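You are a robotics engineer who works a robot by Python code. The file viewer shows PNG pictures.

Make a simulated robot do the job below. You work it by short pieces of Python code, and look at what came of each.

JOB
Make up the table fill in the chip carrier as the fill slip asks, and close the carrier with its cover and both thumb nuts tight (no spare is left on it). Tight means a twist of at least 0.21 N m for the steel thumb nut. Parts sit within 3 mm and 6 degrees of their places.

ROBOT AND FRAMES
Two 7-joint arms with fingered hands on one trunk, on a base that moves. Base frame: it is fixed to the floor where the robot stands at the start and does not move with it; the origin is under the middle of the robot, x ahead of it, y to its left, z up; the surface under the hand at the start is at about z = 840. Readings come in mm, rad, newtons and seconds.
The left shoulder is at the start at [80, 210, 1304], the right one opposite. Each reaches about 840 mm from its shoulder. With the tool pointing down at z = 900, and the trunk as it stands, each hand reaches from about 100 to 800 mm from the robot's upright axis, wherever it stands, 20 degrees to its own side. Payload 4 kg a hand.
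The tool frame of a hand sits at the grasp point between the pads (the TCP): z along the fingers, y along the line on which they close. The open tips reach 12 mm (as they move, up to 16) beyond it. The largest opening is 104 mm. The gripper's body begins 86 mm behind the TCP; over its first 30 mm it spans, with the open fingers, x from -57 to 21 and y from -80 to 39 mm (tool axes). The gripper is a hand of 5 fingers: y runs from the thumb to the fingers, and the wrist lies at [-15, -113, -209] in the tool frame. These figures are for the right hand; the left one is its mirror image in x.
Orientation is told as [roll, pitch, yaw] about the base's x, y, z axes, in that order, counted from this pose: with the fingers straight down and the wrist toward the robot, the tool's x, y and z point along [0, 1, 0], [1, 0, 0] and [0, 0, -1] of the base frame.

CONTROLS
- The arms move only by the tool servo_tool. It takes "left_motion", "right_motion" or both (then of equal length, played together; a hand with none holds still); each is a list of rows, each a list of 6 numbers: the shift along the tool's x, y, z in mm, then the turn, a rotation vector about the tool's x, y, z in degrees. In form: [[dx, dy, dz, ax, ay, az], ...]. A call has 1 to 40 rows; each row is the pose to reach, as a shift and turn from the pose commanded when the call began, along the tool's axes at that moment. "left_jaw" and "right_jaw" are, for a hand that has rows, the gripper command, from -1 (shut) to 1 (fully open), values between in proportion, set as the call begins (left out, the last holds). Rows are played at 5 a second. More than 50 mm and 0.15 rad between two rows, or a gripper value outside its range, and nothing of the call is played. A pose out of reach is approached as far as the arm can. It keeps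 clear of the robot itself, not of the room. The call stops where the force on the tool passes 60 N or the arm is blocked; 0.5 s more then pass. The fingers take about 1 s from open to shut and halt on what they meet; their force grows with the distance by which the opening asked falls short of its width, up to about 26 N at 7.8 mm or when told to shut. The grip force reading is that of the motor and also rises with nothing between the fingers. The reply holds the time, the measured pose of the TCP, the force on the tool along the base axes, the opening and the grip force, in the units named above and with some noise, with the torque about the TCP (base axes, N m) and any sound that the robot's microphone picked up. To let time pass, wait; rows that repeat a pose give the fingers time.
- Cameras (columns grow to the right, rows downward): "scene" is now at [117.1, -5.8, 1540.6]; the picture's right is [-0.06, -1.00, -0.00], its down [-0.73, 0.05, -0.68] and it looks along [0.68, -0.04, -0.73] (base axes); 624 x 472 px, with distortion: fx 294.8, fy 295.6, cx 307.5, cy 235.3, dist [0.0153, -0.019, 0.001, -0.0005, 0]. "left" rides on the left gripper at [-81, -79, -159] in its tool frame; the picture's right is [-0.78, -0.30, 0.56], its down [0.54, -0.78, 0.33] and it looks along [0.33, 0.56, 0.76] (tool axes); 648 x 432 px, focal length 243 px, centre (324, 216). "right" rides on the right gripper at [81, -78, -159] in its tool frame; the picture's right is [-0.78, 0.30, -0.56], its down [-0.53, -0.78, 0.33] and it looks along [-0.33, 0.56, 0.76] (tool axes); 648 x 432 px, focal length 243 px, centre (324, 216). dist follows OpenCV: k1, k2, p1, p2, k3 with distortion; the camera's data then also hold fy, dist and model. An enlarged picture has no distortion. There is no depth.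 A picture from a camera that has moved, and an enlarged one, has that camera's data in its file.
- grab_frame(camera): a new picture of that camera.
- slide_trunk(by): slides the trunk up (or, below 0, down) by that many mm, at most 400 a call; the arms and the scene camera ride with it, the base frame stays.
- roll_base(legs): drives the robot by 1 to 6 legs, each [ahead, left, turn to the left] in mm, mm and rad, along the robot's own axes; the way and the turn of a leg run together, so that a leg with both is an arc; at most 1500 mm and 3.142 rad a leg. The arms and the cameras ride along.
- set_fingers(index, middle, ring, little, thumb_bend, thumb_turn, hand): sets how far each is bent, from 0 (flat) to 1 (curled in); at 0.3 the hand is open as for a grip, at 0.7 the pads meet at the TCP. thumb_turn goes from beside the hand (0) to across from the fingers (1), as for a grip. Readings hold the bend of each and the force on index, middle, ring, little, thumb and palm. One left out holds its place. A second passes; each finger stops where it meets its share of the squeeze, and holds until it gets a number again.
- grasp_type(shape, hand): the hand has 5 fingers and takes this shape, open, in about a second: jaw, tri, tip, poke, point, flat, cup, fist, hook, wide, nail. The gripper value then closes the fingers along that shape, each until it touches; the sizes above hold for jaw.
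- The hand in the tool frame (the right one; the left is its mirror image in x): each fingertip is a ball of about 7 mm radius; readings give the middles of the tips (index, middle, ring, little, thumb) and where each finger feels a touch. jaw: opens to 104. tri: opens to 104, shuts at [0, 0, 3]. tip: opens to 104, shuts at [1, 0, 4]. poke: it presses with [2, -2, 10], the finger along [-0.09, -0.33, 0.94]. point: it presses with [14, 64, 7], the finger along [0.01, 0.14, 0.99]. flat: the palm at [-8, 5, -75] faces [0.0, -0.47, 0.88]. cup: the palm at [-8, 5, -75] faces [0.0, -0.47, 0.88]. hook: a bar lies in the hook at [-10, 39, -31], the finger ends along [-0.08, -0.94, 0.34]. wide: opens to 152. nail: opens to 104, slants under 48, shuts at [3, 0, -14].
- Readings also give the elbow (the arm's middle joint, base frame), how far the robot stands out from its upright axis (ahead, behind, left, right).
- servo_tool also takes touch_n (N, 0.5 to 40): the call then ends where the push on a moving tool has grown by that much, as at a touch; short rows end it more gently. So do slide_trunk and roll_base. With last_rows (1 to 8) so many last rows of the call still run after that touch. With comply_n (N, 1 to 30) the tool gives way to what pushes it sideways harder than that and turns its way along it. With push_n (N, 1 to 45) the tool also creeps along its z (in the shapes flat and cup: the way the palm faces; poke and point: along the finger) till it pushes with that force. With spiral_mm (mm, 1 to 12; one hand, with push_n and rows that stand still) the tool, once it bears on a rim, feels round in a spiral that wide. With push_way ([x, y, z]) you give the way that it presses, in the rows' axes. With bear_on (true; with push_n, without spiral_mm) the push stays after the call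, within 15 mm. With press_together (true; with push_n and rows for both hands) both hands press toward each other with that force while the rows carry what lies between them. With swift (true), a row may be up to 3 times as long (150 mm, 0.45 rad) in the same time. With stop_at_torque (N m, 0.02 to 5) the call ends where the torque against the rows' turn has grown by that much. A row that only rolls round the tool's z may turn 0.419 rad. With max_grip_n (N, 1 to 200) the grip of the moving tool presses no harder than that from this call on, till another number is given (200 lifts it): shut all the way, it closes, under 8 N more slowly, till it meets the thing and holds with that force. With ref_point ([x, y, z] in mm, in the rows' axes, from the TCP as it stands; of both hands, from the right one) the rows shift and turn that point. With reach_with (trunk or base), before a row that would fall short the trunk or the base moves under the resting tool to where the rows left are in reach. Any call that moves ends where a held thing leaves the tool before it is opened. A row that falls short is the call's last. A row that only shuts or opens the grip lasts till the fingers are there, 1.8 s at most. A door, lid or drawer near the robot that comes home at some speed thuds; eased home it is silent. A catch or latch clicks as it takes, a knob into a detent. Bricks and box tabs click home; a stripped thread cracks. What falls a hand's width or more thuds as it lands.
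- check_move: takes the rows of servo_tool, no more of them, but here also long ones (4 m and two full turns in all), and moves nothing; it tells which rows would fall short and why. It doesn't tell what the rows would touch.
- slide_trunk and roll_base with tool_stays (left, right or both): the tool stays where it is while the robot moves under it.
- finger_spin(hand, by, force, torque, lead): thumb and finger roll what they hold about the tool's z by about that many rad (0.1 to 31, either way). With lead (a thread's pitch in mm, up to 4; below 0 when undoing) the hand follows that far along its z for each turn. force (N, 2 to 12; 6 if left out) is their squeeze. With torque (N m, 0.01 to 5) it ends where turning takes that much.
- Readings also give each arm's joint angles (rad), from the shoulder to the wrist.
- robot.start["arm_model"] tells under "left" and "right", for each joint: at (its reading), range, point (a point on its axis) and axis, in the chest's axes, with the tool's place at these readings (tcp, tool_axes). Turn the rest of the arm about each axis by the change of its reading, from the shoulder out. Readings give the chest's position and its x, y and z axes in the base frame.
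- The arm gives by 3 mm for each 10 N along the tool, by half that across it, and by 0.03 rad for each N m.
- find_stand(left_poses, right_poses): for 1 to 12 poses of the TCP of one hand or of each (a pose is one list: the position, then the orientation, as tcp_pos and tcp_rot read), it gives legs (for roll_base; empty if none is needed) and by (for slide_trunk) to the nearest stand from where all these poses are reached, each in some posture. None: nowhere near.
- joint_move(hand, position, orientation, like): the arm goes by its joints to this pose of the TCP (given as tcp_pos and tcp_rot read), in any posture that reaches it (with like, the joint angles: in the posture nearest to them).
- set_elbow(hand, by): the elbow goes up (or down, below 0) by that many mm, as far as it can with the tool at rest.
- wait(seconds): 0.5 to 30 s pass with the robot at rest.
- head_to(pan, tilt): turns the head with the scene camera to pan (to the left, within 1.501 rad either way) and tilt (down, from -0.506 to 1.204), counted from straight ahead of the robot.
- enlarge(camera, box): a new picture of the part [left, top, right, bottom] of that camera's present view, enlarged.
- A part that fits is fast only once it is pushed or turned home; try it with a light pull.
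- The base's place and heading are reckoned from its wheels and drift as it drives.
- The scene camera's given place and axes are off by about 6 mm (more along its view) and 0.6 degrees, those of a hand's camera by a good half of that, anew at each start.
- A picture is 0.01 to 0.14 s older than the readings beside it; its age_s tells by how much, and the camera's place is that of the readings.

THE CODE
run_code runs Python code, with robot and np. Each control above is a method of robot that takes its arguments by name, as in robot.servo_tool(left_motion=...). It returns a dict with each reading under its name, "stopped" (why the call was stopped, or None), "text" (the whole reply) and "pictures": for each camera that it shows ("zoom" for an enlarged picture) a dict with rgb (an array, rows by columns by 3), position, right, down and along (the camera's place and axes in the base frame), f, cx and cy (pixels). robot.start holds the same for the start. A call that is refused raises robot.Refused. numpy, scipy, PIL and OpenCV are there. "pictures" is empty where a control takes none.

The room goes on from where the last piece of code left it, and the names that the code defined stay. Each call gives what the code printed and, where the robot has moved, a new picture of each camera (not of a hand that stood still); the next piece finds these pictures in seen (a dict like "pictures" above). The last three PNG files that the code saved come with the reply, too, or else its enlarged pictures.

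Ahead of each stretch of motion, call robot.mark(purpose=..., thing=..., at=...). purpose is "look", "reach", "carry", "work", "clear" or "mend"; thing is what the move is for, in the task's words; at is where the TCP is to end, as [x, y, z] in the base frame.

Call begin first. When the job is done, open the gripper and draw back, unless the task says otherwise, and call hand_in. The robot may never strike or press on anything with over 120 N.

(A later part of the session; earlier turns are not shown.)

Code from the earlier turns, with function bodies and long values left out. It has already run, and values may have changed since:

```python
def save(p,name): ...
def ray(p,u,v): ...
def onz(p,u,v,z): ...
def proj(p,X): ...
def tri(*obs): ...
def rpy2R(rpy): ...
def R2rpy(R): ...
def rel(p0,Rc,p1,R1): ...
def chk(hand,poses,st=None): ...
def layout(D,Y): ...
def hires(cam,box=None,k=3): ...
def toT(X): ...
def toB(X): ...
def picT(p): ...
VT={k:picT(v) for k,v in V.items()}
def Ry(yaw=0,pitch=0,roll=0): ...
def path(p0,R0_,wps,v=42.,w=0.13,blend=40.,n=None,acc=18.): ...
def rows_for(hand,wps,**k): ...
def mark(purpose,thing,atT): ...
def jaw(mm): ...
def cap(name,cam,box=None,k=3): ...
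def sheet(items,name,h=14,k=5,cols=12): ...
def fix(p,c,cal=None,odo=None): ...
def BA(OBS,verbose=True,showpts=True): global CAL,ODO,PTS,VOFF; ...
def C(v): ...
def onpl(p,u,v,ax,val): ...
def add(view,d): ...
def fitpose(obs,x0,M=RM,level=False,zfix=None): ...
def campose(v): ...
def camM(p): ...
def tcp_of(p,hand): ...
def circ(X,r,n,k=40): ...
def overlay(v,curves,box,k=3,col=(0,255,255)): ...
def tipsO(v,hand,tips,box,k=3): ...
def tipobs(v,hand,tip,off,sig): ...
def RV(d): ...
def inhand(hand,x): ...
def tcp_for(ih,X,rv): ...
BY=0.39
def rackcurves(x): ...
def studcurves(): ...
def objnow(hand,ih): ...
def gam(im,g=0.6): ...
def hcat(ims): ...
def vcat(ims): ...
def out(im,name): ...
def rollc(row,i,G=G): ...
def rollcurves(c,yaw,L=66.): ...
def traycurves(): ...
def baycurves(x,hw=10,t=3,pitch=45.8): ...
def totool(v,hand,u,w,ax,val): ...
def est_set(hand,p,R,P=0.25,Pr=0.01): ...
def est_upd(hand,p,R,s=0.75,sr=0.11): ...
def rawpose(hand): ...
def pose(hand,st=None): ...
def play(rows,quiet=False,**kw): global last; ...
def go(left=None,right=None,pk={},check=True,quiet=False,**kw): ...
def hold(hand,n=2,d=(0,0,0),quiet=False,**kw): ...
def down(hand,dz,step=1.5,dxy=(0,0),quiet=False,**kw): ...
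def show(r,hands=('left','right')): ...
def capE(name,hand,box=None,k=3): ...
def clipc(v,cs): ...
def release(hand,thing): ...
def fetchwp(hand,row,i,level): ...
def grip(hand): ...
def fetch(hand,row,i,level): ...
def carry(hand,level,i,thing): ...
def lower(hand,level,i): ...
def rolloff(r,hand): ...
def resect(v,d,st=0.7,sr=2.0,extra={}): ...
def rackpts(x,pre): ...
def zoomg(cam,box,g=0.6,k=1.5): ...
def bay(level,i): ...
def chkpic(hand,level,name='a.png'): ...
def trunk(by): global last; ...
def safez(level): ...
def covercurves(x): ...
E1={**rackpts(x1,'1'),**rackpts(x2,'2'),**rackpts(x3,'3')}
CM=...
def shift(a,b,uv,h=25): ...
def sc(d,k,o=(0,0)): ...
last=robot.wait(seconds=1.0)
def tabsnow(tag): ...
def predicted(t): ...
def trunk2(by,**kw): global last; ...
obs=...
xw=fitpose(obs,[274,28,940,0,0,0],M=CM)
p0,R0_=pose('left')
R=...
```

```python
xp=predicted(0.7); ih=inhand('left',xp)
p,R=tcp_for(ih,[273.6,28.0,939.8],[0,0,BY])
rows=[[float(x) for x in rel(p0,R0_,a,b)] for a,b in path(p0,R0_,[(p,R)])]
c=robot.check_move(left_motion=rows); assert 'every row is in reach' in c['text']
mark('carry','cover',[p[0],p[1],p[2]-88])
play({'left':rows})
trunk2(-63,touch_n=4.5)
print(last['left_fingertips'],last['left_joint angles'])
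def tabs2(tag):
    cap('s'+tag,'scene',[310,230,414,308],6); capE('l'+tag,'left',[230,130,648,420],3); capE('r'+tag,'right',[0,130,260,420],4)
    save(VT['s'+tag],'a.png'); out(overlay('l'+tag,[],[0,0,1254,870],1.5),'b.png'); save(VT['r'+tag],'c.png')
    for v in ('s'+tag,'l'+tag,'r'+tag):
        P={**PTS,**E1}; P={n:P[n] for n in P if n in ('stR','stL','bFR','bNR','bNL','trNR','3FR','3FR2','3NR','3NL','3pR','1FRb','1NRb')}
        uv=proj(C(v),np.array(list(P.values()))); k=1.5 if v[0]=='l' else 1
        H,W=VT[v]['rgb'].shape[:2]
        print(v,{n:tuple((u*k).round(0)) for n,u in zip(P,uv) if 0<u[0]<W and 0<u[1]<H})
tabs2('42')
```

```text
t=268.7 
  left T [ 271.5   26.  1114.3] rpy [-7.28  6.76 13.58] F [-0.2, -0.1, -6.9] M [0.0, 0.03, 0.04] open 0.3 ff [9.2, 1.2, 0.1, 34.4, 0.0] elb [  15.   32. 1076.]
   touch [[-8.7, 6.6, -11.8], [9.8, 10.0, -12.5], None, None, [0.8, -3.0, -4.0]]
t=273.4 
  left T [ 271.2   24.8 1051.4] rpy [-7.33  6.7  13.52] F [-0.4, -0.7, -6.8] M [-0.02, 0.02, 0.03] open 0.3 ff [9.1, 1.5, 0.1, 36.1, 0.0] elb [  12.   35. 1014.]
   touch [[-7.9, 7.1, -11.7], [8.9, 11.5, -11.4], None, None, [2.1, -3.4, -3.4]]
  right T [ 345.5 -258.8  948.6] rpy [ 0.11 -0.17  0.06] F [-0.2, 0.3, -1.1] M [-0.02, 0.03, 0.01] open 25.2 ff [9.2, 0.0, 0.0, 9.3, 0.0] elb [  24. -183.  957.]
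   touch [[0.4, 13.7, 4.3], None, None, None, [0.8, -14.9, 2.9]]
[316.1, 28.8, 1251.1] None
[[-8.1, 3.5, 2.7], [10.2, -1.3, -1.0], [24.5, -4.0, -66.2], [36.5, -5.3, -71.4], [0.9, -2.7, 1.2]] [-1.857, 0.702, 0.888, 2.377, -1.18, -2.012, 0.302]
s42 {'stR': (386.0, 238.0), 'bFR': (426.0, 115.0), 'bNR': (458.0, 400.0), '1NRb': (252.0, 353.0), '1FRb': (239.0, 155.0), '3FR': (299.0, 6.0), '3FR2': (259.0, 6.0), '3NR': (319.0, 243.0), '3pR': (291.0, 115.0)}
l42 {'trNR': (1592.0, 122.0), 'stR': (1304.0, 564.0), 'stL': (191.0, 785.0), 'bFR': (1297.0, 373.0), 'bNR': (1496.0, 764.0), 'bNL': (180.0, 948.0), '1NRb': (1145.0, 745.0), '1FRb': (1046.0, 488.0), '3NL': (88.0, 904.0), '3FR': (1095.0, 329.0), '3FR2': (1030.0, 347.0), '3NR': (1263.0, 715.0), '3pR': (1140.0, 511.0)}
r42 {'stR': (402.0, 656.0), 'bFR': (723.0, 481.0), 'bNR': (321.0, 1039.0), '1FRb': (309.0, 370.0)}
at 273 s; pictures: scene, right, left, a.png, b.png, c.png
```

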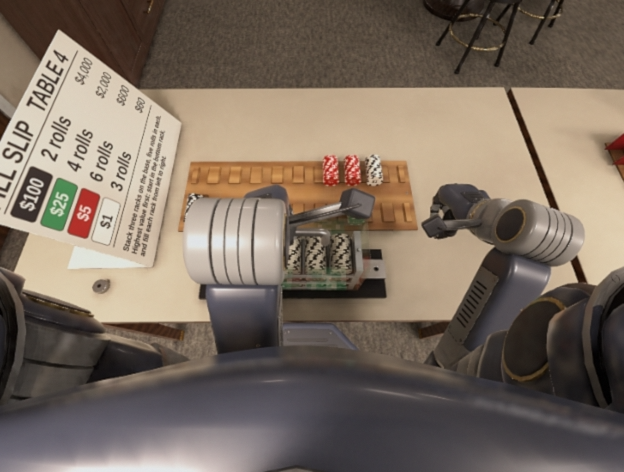

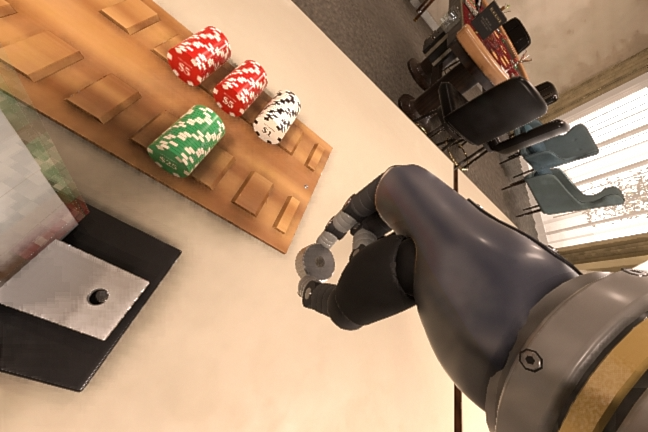

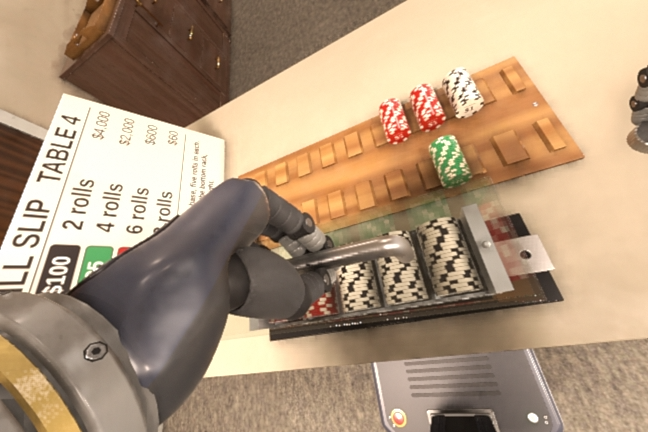

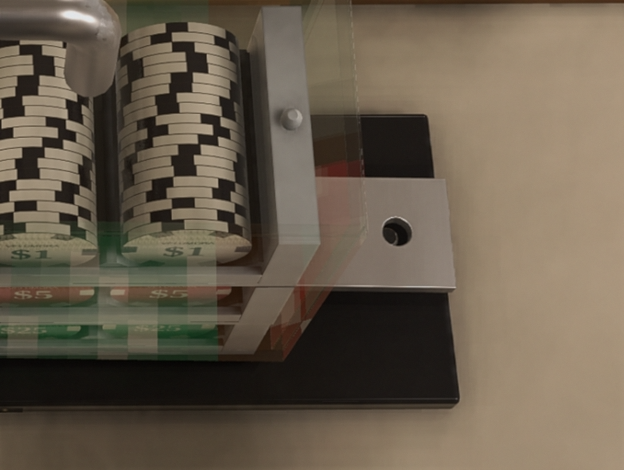

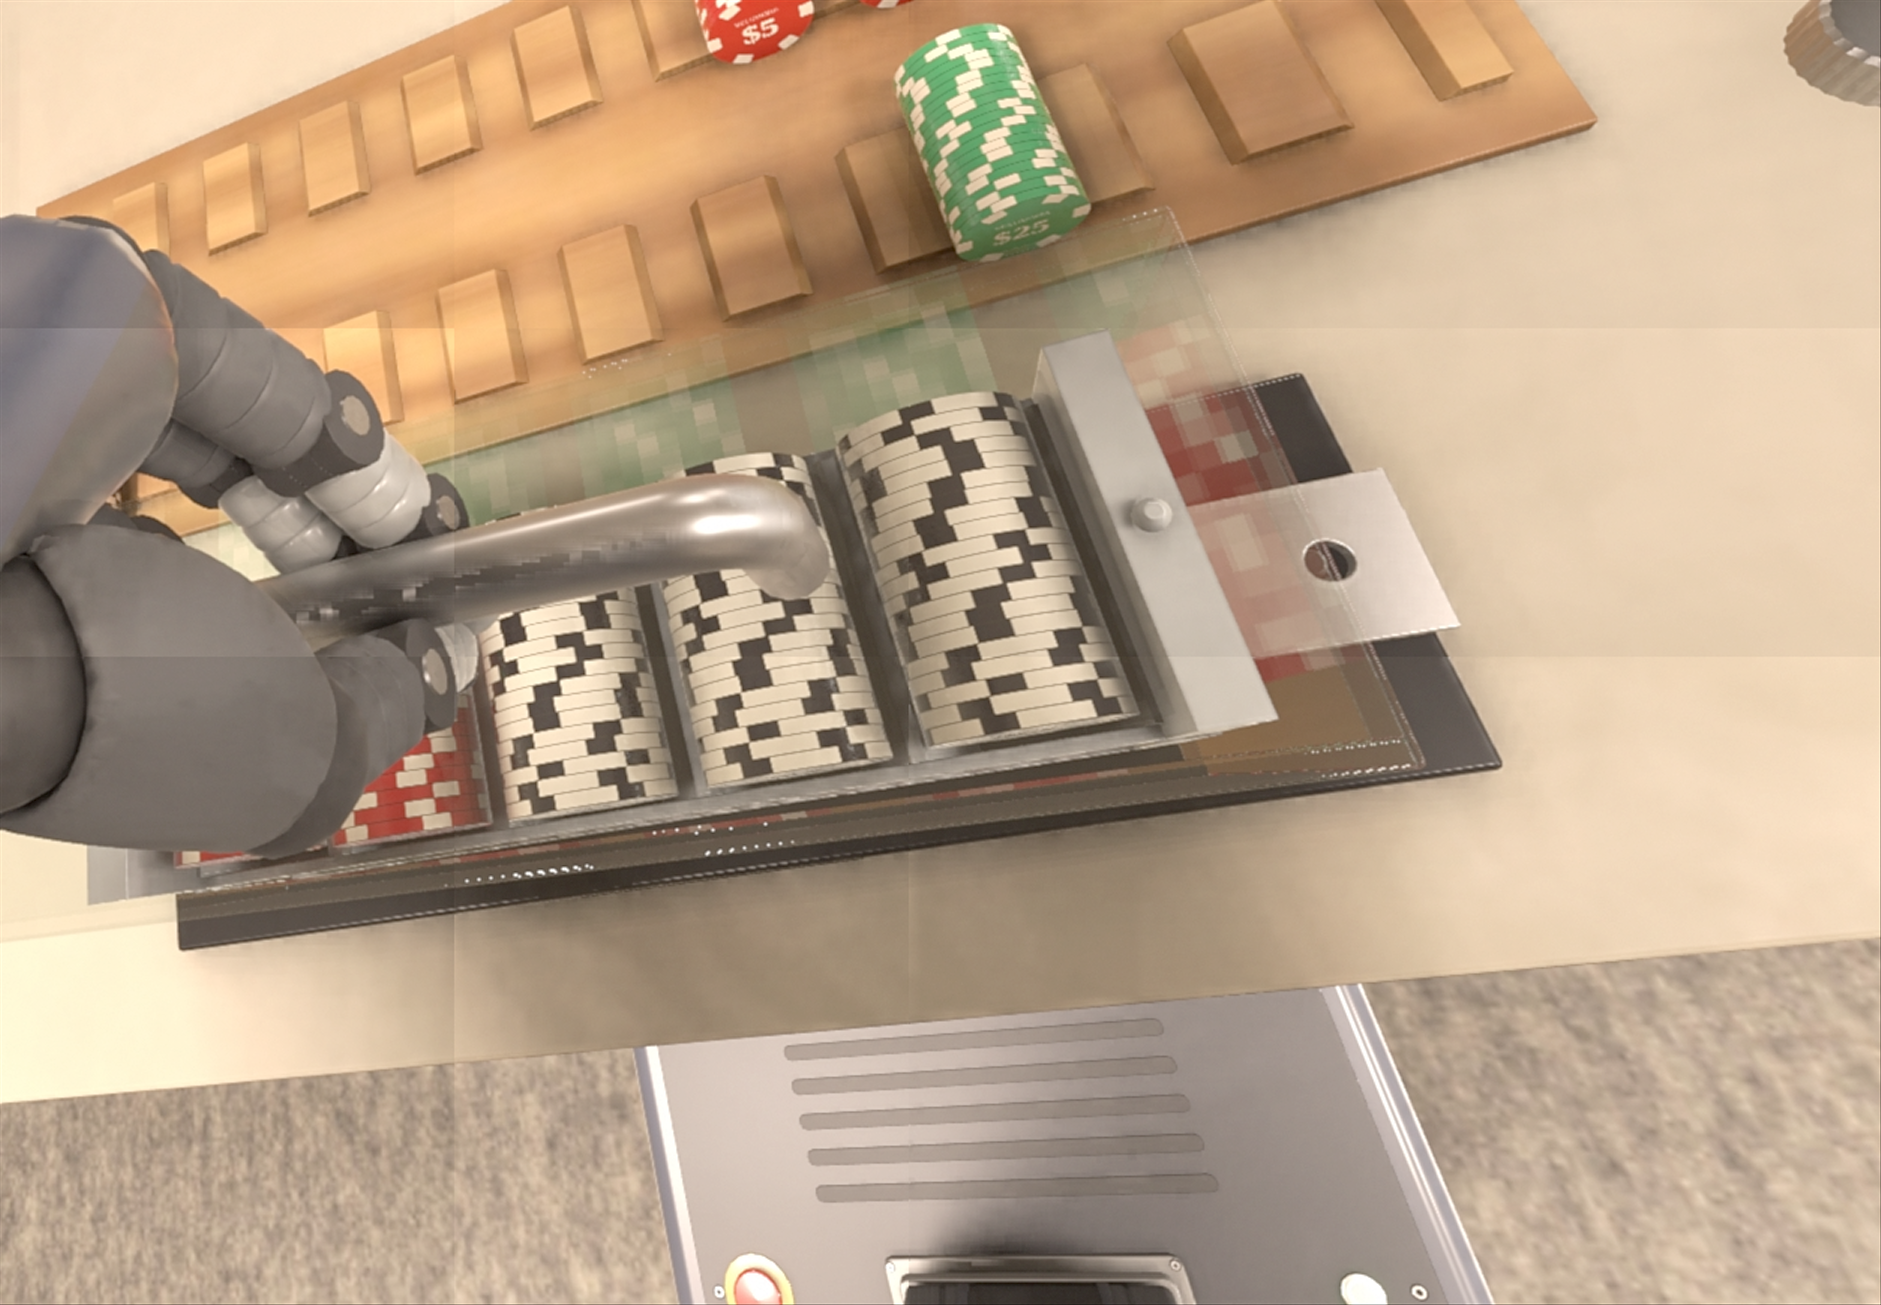

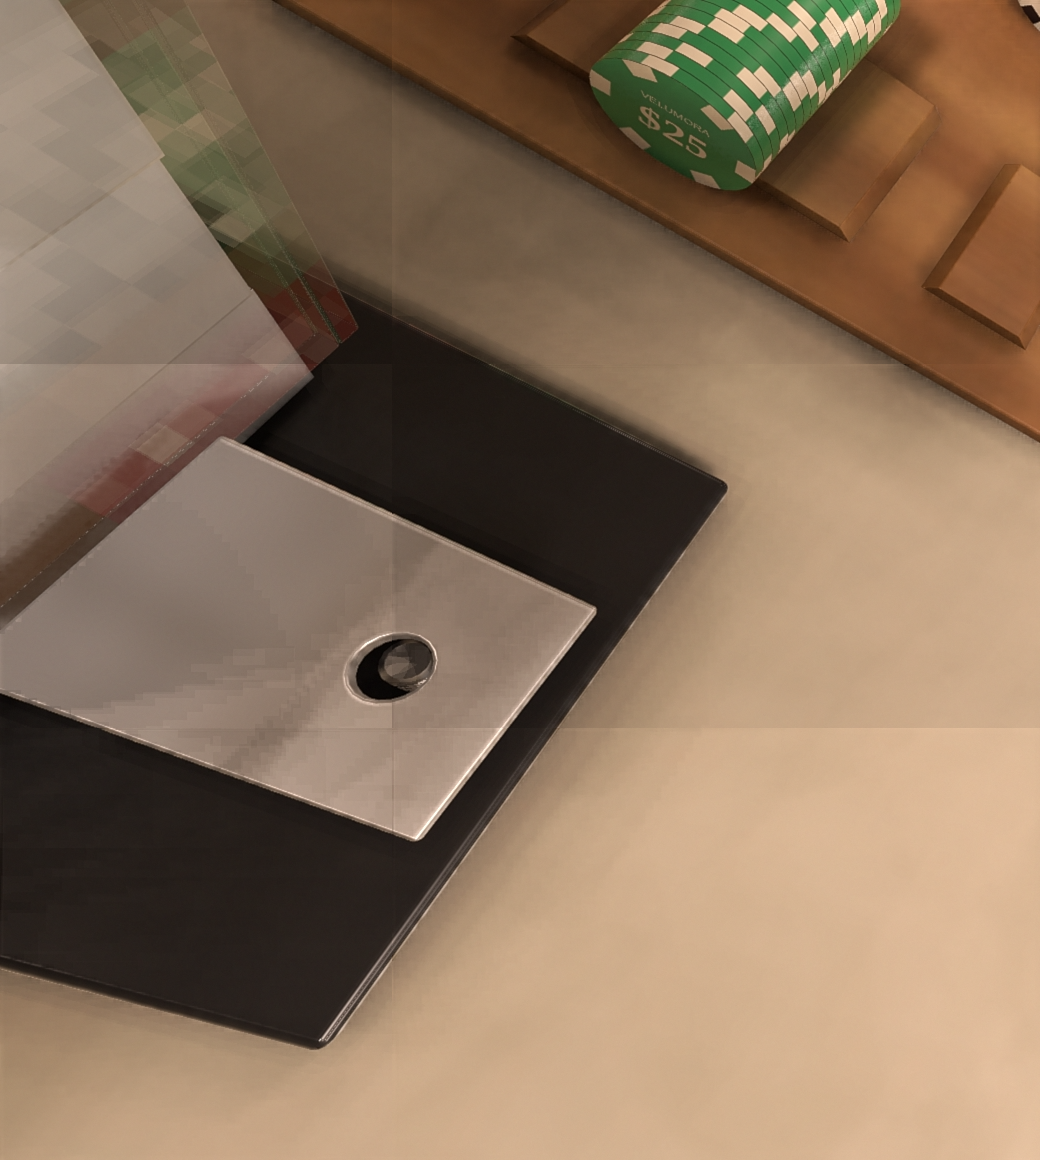

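```python
resect('s42',{'bFR':(427,115),'bNR':(459,402),'3FR':(301,7),'3FR2':(262,7),'3NR':(319,243),'3pR':(292,116)},extra=E1)
resect('l42',sc({'trNR':(1596,121),'bFR':(1301,373),'bNR':(1501,763),'bNL':(179,947),'3FR':(1108,330),'3FR2':(1042,349),'3NR':(1277,718),'3NL':(88,904),'3pR':(1154,514)},1.5),extra=E1)
resect('r42',{'stR':(406,660),'bFR':(727,485),'bNR':(322,1043),'1FRb':(313,376)},extra=E1)
obs={'s42':{'hR':(397,231),'RFO':(445.5,179),'RNO':(455,288)},
 'l42':sc({'hR':(1328,561),'RFO':(1381,468),'RNO':(1459,625),'TFR':(1170,207)},1.5),
 'r42':{'hR':(391,667),'RFO':(596,609),'RNO':(418,840),'RFI':(221,436)}}
xw=fitpose(obs,[274,28,878,0,0,0],M=CM)
R=RV(xw[3:]); print('bar',xw[:3]+R@[0,0,187],'hR',xw[:3]+R@CM['hR'],'hL',xw[:3]+R@CM['hL'])
print(pose('left')[0])
out(overlay('l42',covercurves(xw),[0,0,1254,870],1.5),'a.png')
```

```text
s42 off [-0.17 -0.04 -0.01  0.05 -0.65 -1.95] res [ 0.1  1.   0.4 -1.1 -0.7 -0.5 -1.1 -0.3  1.1  0.5  0.1  0.3]
l42 off [-2.71 -0.44  1.61 -2.57  4.92 -1.67] res [ 1.1  0.8  0.7  0.3  0.2  1.3  0.5  0.4 -1.  -0.5 -0.8 -1.3 -0.5 -0.2
  1.4  1.3 -0.9 -1.3]
r42 off [-0.12 -0.52 -0.36  2.53 -0.91 -0.25] res [-0.8  0.3 -1.2  0.   1.5  0.5  0.3 -1.6]
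   s42 {'hR': (-1.6, 2.6), 'RFO': (0.8, 1.5), 'RNO': (2.0, 1.5)}
   l42 {'hR': (-0.9, 1.1), 'RFO': (1.6, 0.7), 'RNO': (1.9, 0.9), 'TFR': (0.1, -0.0)}
   r42 {'hR': (-1.8, -2.5), 'RFO': (1.2, -1.3), 'RNO': (0.4, -0.9), 'RFI': (0.1, 0.1)}
pose [274.48  28.52 877.33   0.09   0.25  -0.58] ± [0.38 0.1  0.32 0.11 0.15 0.12]
bar [ 275.28   28.23 1064.33] hR [ 272.74 -146.48  882.78] hL [276.28 203.5  883.29]
[ 270.75   25.37 1051.31]
at 273 s; pictures: a.png
```

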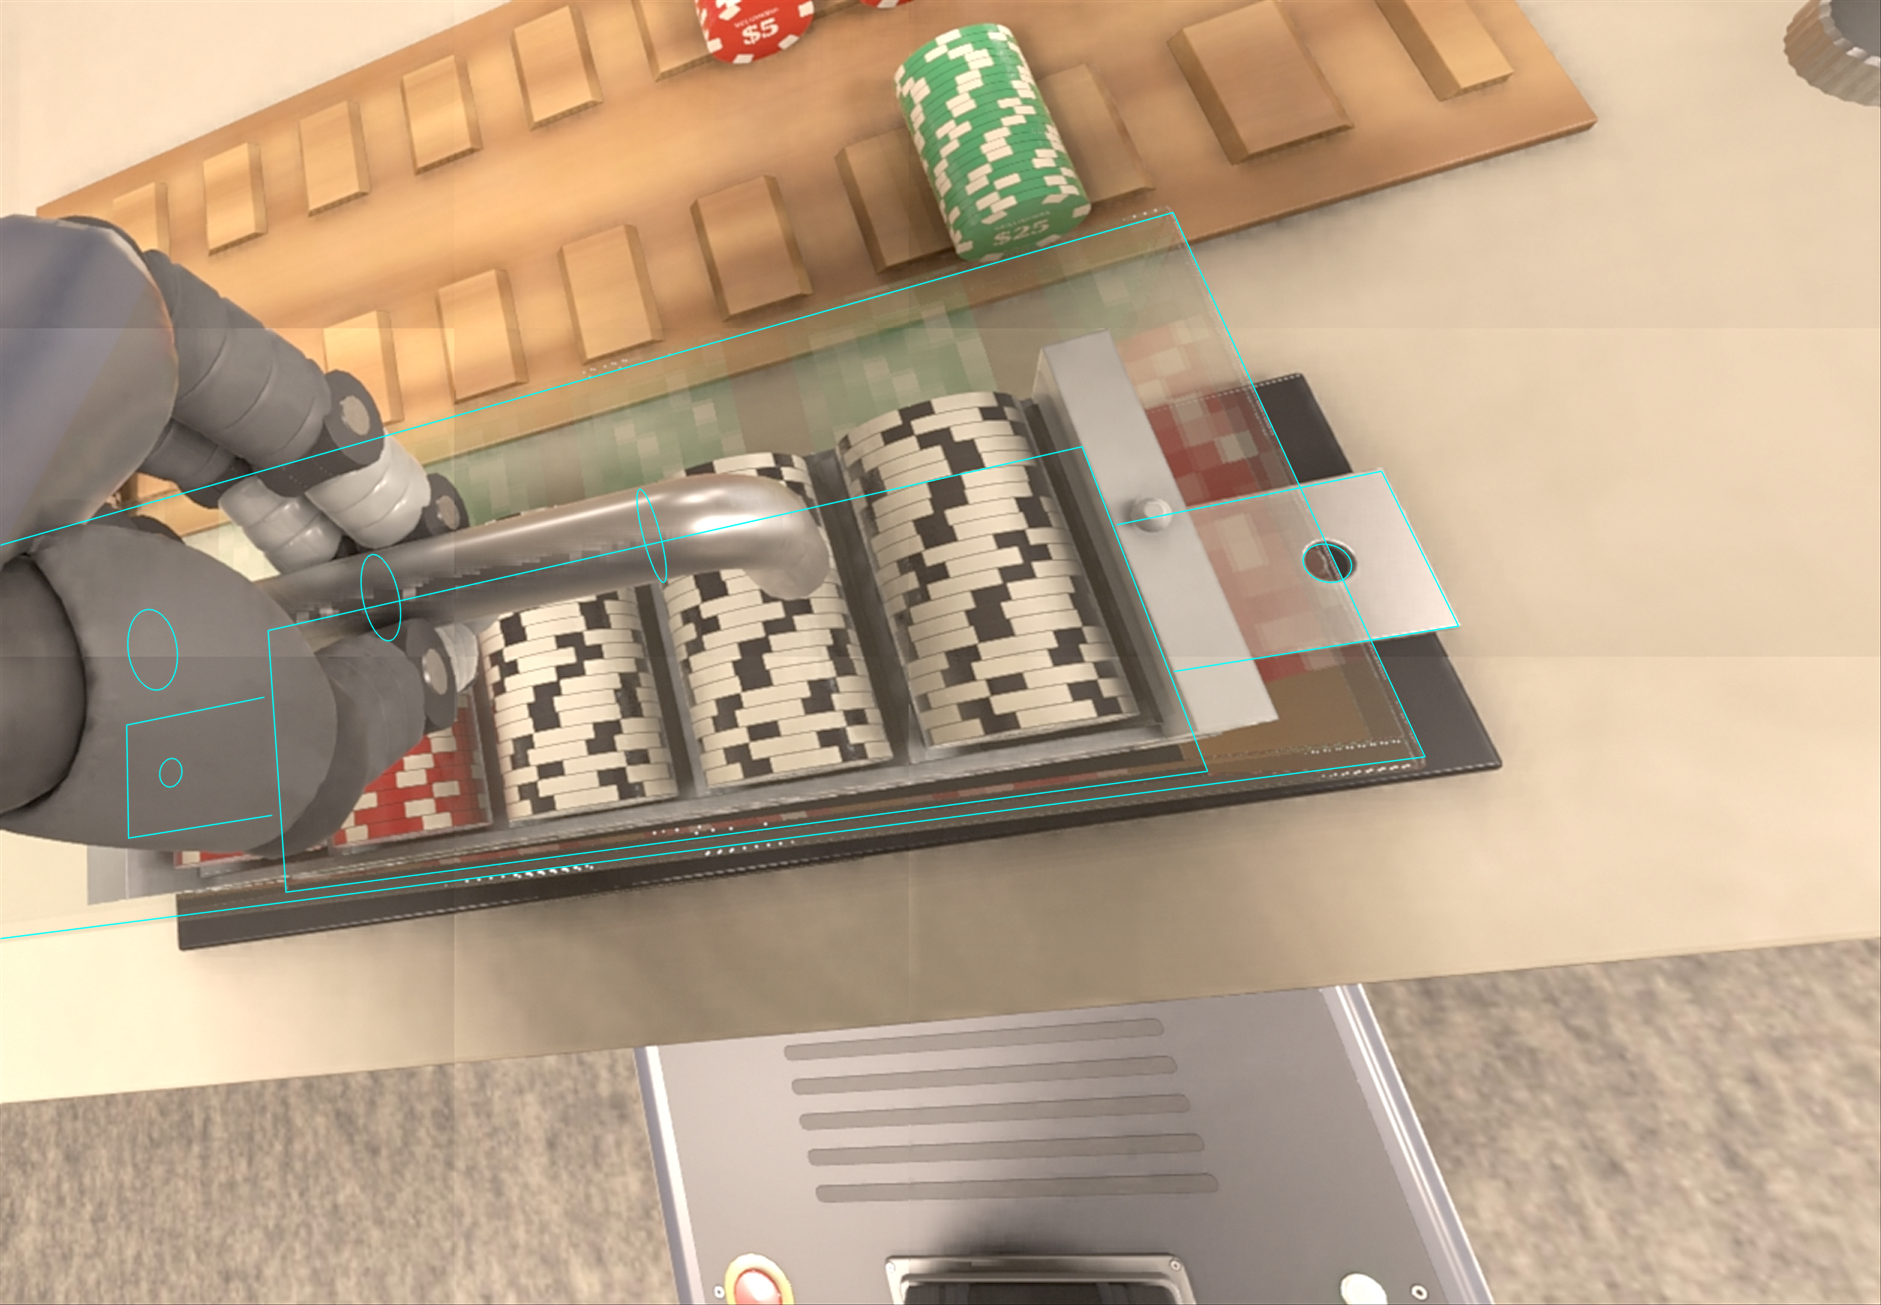

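```python
xv=xw.copy(); p0,R0_=pose('left')
ih=inhand('left',xv)
p,R=tcp_for(ih,[273.3,28.3,877.3],[0.05,0.25,BY+0.05])
rows=[[float(x) for x in rel(p0,R0_,a,b)] for a,b in path(p0,R0_,[(p,R)])]
c=robot.check_move(left_motion=rows); print(p,np.degrees(R2rpy(R)),rows,c['text'][:200]); assert 'every row is in reach' in c['text']
mark('carry','cover',[p[0],p[1],p[2]-25.5])
play({'left':rows})
trunk2(-27,touch_n=5)
print(last['left_fingertips'],last['left_joint angles'],last['text'][-300:])
tabs2('43')
```

```text
[ 269.63   25.19 1051.28] [-7.37  6.7  14.67] [[0.10617667242826988, -1.1165940290053784, 0.15142194581721077, -0.11718446566524132, -0.1493934608415383, -1.0020600043402985]] every row is in reach
left fingertips at the last pose, as now bent (base frame): [[589.0, 32.0, 1049.0], [582.0, 49.0, 1051.0], [582.0, 73.0, 1113.0], [579.0, 85.0, 1117.0], [582.0, 40.0, 1050.0]]
t=274.0 
  left T [ 271.5   25.2 1051.1] rpy [-7.22  6.76 14.61] F [-0.5, 0.1, -7.5] M [0.0, 0.0, 0.01] open 0.3 ff [9.2, 1.3, 0.0, 36.1, 0.0] elb [  12.   35. 1014.]
   touch [[-8.0, 7.1, -11.4], [8.9, 9.6, -12.3], None, None, [1.4, -3.1, -3.1]]
t=275.4 STOP: the force on the tool changed by as much as was asked; the commanded pose is now the measured one
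  left T [ 272.6   25.7 1044.7] rpy [-7.22  6.7  14.61] F [-0.8, 0.3, -7.4] M [-0.02, 0.04, 0.0] open 0.3 ff [10.3, 2.1, 0.1, 33.5, 0.0] elb [  14.   34. 1007.]
   touch [[-8.6, 8.5, -12.0], [8.4, 11.0, -13.1], None, None, [0.4, -2.2, -3.9]]
  right T [ 345.1 -258.   940.6] rpy [ 0.11 -0.06  0.06] F [0.4, 0.4, 0.1] M [-0.01, 0.01, -0.01] open 24.2 ff [8.9, 0.1, 0.1, 8.9, 0.0] elb [  26. -185.  950.]
   touch [[0.1, 13.7, 4.5], None, None, None, [-1.2, -15.9, 2.9]]
[316.3, 29.4, 1243.4] the force on the tool changed by as much as was asked; the commanded pose is now the measured one
[[-7.3, 3.9, 2.8], [8.7, -1.8, 0.3], [24.5, -4.0, -66.2], [36.5, -5.3, -71.4], [0.1, -2.6, 0.7]] [-1.852, 0.71, 0.883, 2.37, -1.196, -2.012, 0.309] ds out: [390.0, 270.0, 296.0, 317.0]
chest position: [316.3, 29.4, 1243.4]
chest axes: [[0.9976, -0.0698, -0.0015], [0.0698, 0.9976, 0.0007], [0.0015, -0.0008, 1.0]]
head pan, tilt: [0.0, 1.15]
stopped: the force on the tool changed by as much as was asked; the commanded pose is now the measured one
s43 {'stR': (391.0, 232.0), 'bFR': (430.0, 108.0), 'bNR': (464.0, 396.0), '1NRb': (255.0, 349.0), '1FRb': (241.0, 149.0), '3NR': (323.0, 236.0), '3pR': (295.0, 107.0)}
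l43 {'trNR': (1626.0, 119.0), 'stR': (1320.0, 570.0), 'stL': (181.0, 777.0), 'bFR': (1315.0, 374.0), 'bNR': (1514.0, 778.0), 'bNL': (168.0, 940.0), '1NRb': (1153.0, 752.0), '1FRb': (1055.0, 489.0), '3NL': (69.0, 899.0), '3FR': (1110.0, 325.0), '3FR2': (1042.0, 343.0), '3NR': (1278.0, 727.0), '3pR': (1154.0, 514.0)}
r43 {'stR': (392.0, 652.0), 'bFR': (726.0, 473.0), 'bNR': (307.0, 1052.0), '1FRb': (297.0, 356.0)}
at 275 s; pictures: scene, right, left, a.png, b.png, c.png
```

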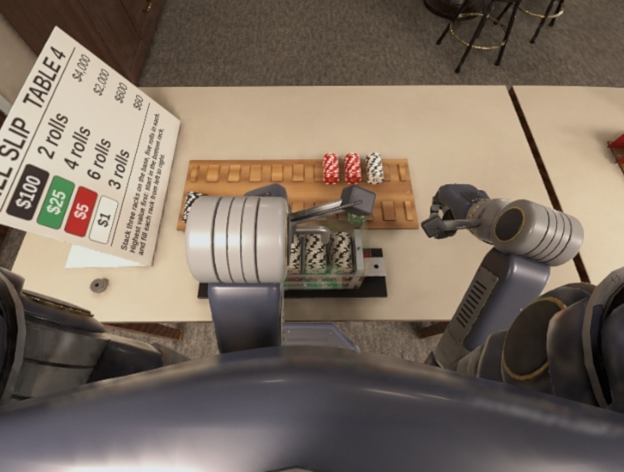

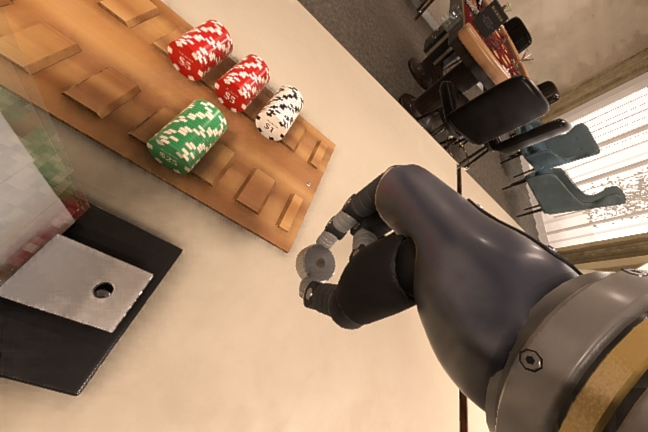

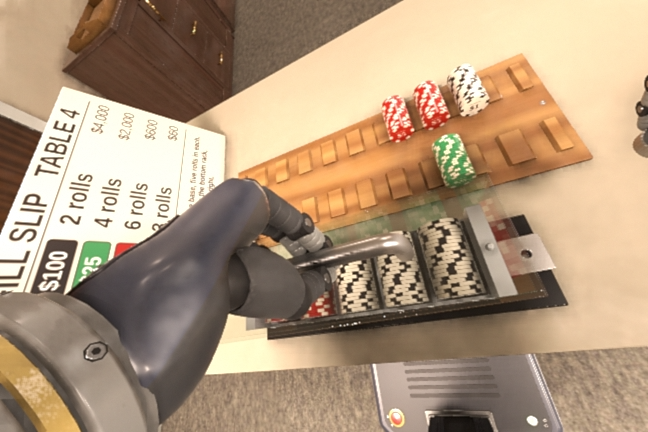

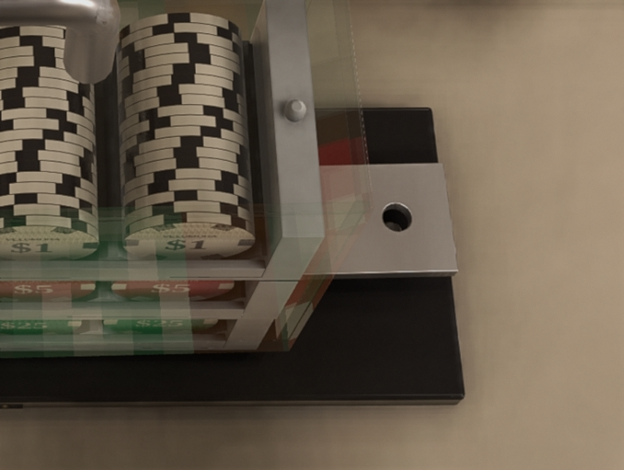

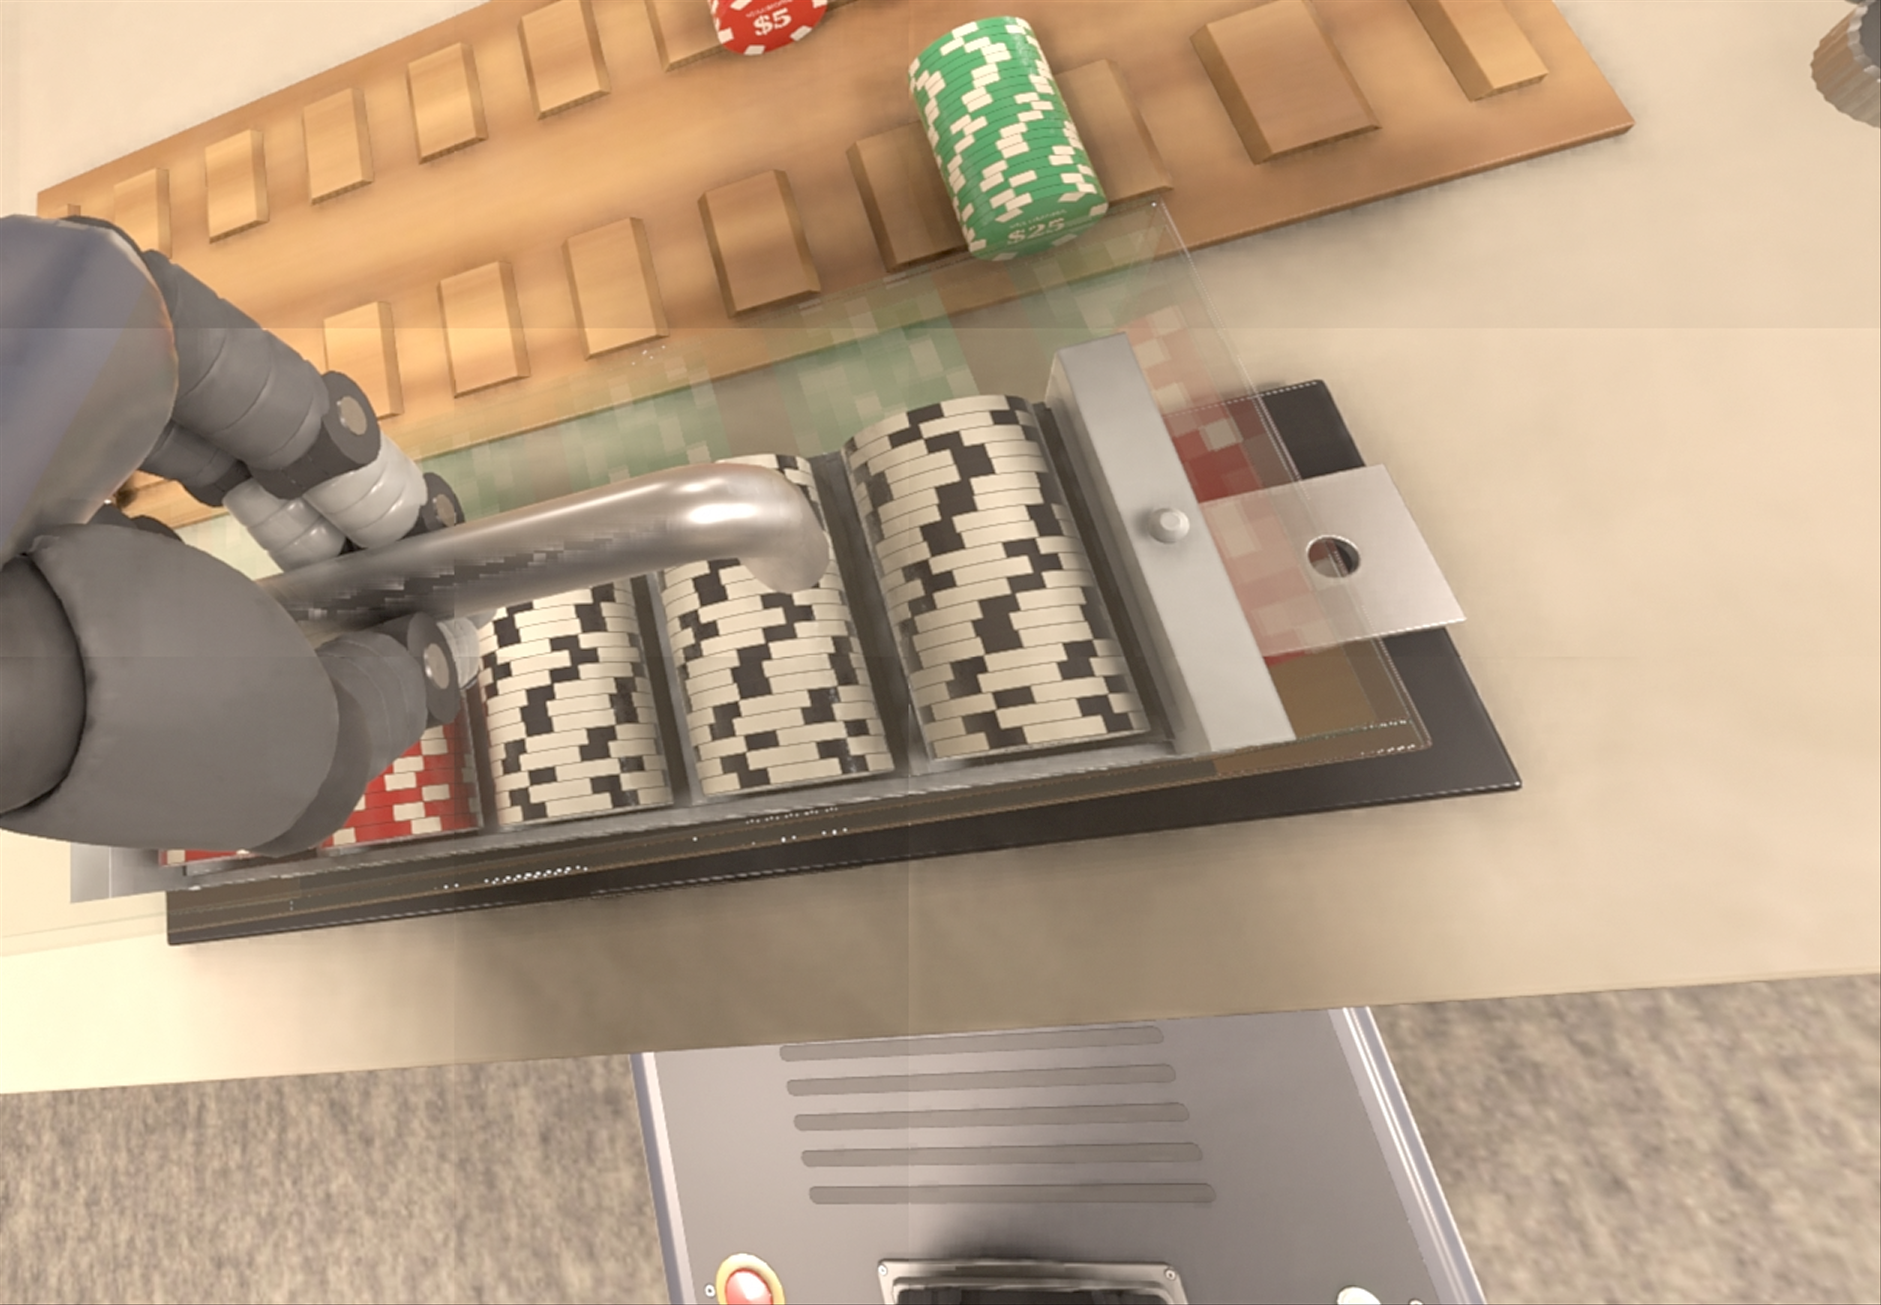

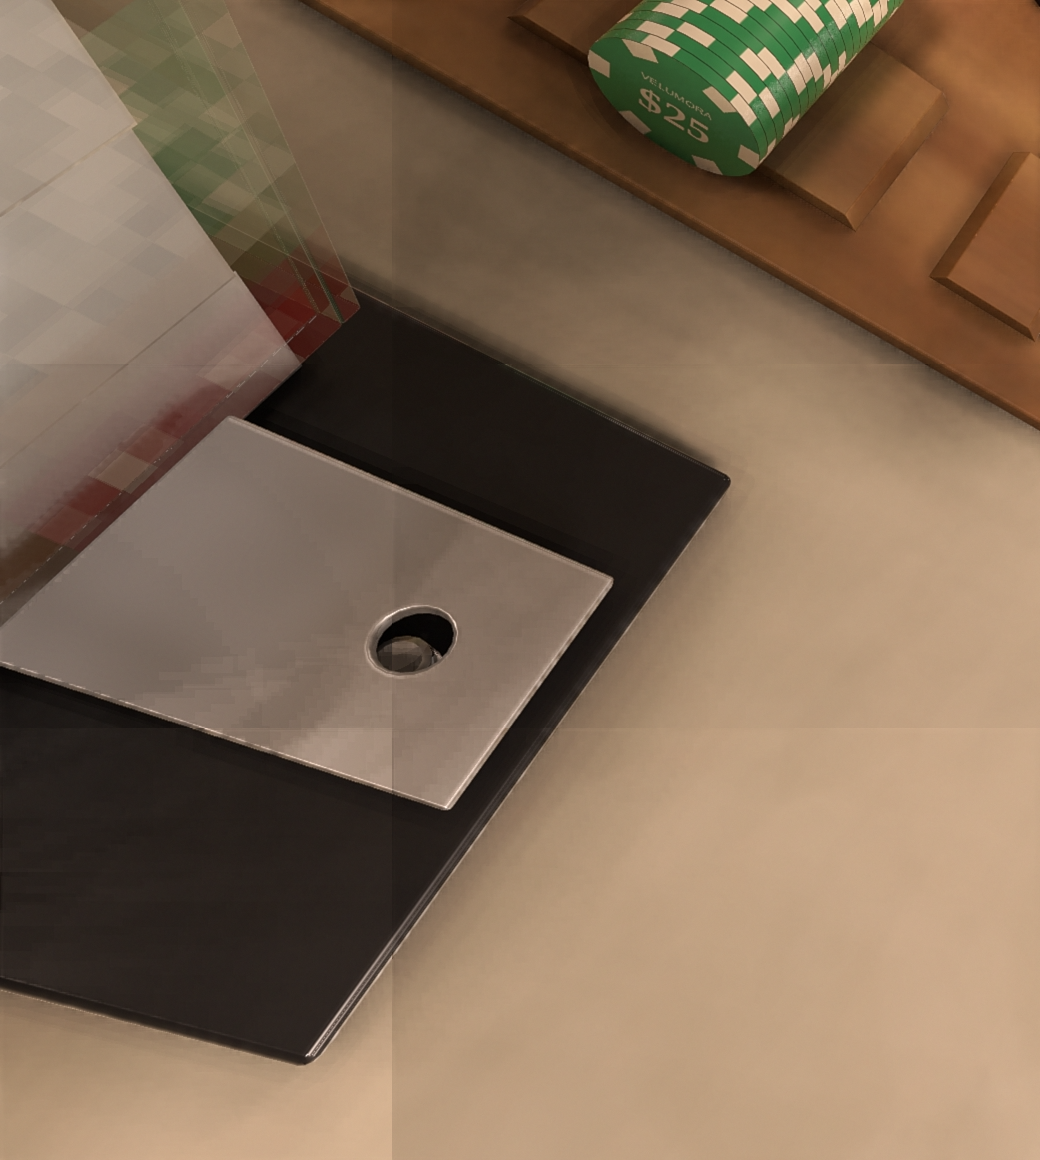

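```python
resect('s43',{'bFR':(431,108),'bNR':(464.5,398),'3NR':(324,236),'3pR':(296,108)},extra=E1)
resect('l43',sc({'trNR':(1633,123),'bFR':(1322,380),'bNR':(1521,784),'bNL':(168,941),'3FR':(1125,332),'3FR2':(1057,350),'3NR':(1295,739),'3NL':(70,902),'3pR':(1170,523)},1.5),extra=E1)
resect('r43',{'bFR':(730,479),'bNR':(307,1057),'1FRb':(301,364)},extra=E1)
obs={'s43':{'hR':(397,216.5),'RFO':(443,163),'RNO':(457,271)},
 'l43':sc({'hR':(1333,556),'RFO':(1382,464),'RNO':(1464,619),'TFR':(1161,200)},1.5),
 'r43':{'hR':(411,640),'RFO':(613,579),'RNO':(449,808),'RFI':(230,415)}}
xw=fitpose(obs,[274,28,871,0,0,0],M=CM)
R=RV(xw[3:]); print('bar',xw[:3]+R@[0,0,187],'hR',xw[:3]+R@CM['hR'],'hL',xw[:3]+R@CM['hL'])
print(pose('left')[0])
out(overlay('l43',covercurves(xw),[0,0,1254,870],1.5),'a.png')
out(overlay('r43',covercurves(xw)+[circ(PTS['stR'],3.2,[0,0,1])],[150,250,750,850],2),'b.png')
```

```text
s43 off [-0.07 -0.03  0.16  0.29 -0.33 -0.39] res [ 0.1  1.   0.1 -1.3  0.2  0.5 -0.4 -0.3]
l43 off [-2.8  -1.33  1.79 -2.5   4.27 -3.6 ] res [ 1.3  1.4  0.6 -0.3  0.4  0.9  0.3  1.  -0.6 -0.4 -1.1 -0.8 -0.6 -0.9
  1.2  1.1 -0.7 -0.8]
r43 off [ 0.18 -0.75 -0.42  3.61 -1.37 -0.88] res [-2.3 -0.2  1.3  1.  -0.  -1.4]
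   s43 {'hR': (-1.6, 2.1), 'RFO': (0.6, 0.8), 'RNO': (2.3, 0.7)}
   l43 {'hR': (-1.8, 1.6), 'RFO': (1.5, -0.2), 'RNO': (2.6, 0.5), 'TFR': (0.2, -0.0)}
   r43 {'hR': (-0.6, -2.7), 'RFO': (0.7, -1.0), 'RNO': (-0.4, -1.2), 'RFI': (0.2, 1.0)}
pose [272.58  28.17 870.9   -0.1    0.98   1.68] ± [0.41 0.11 0.32 0.12 0.15 0.13]
bar [ 275.76   28.53 1057.87] hR [ 277.81 -146.75  876.85] hL [267.54 203.1  876.34]
[ 271.05   25.73 1044.66]
at 275 s; pictures: a.png, b.png
```

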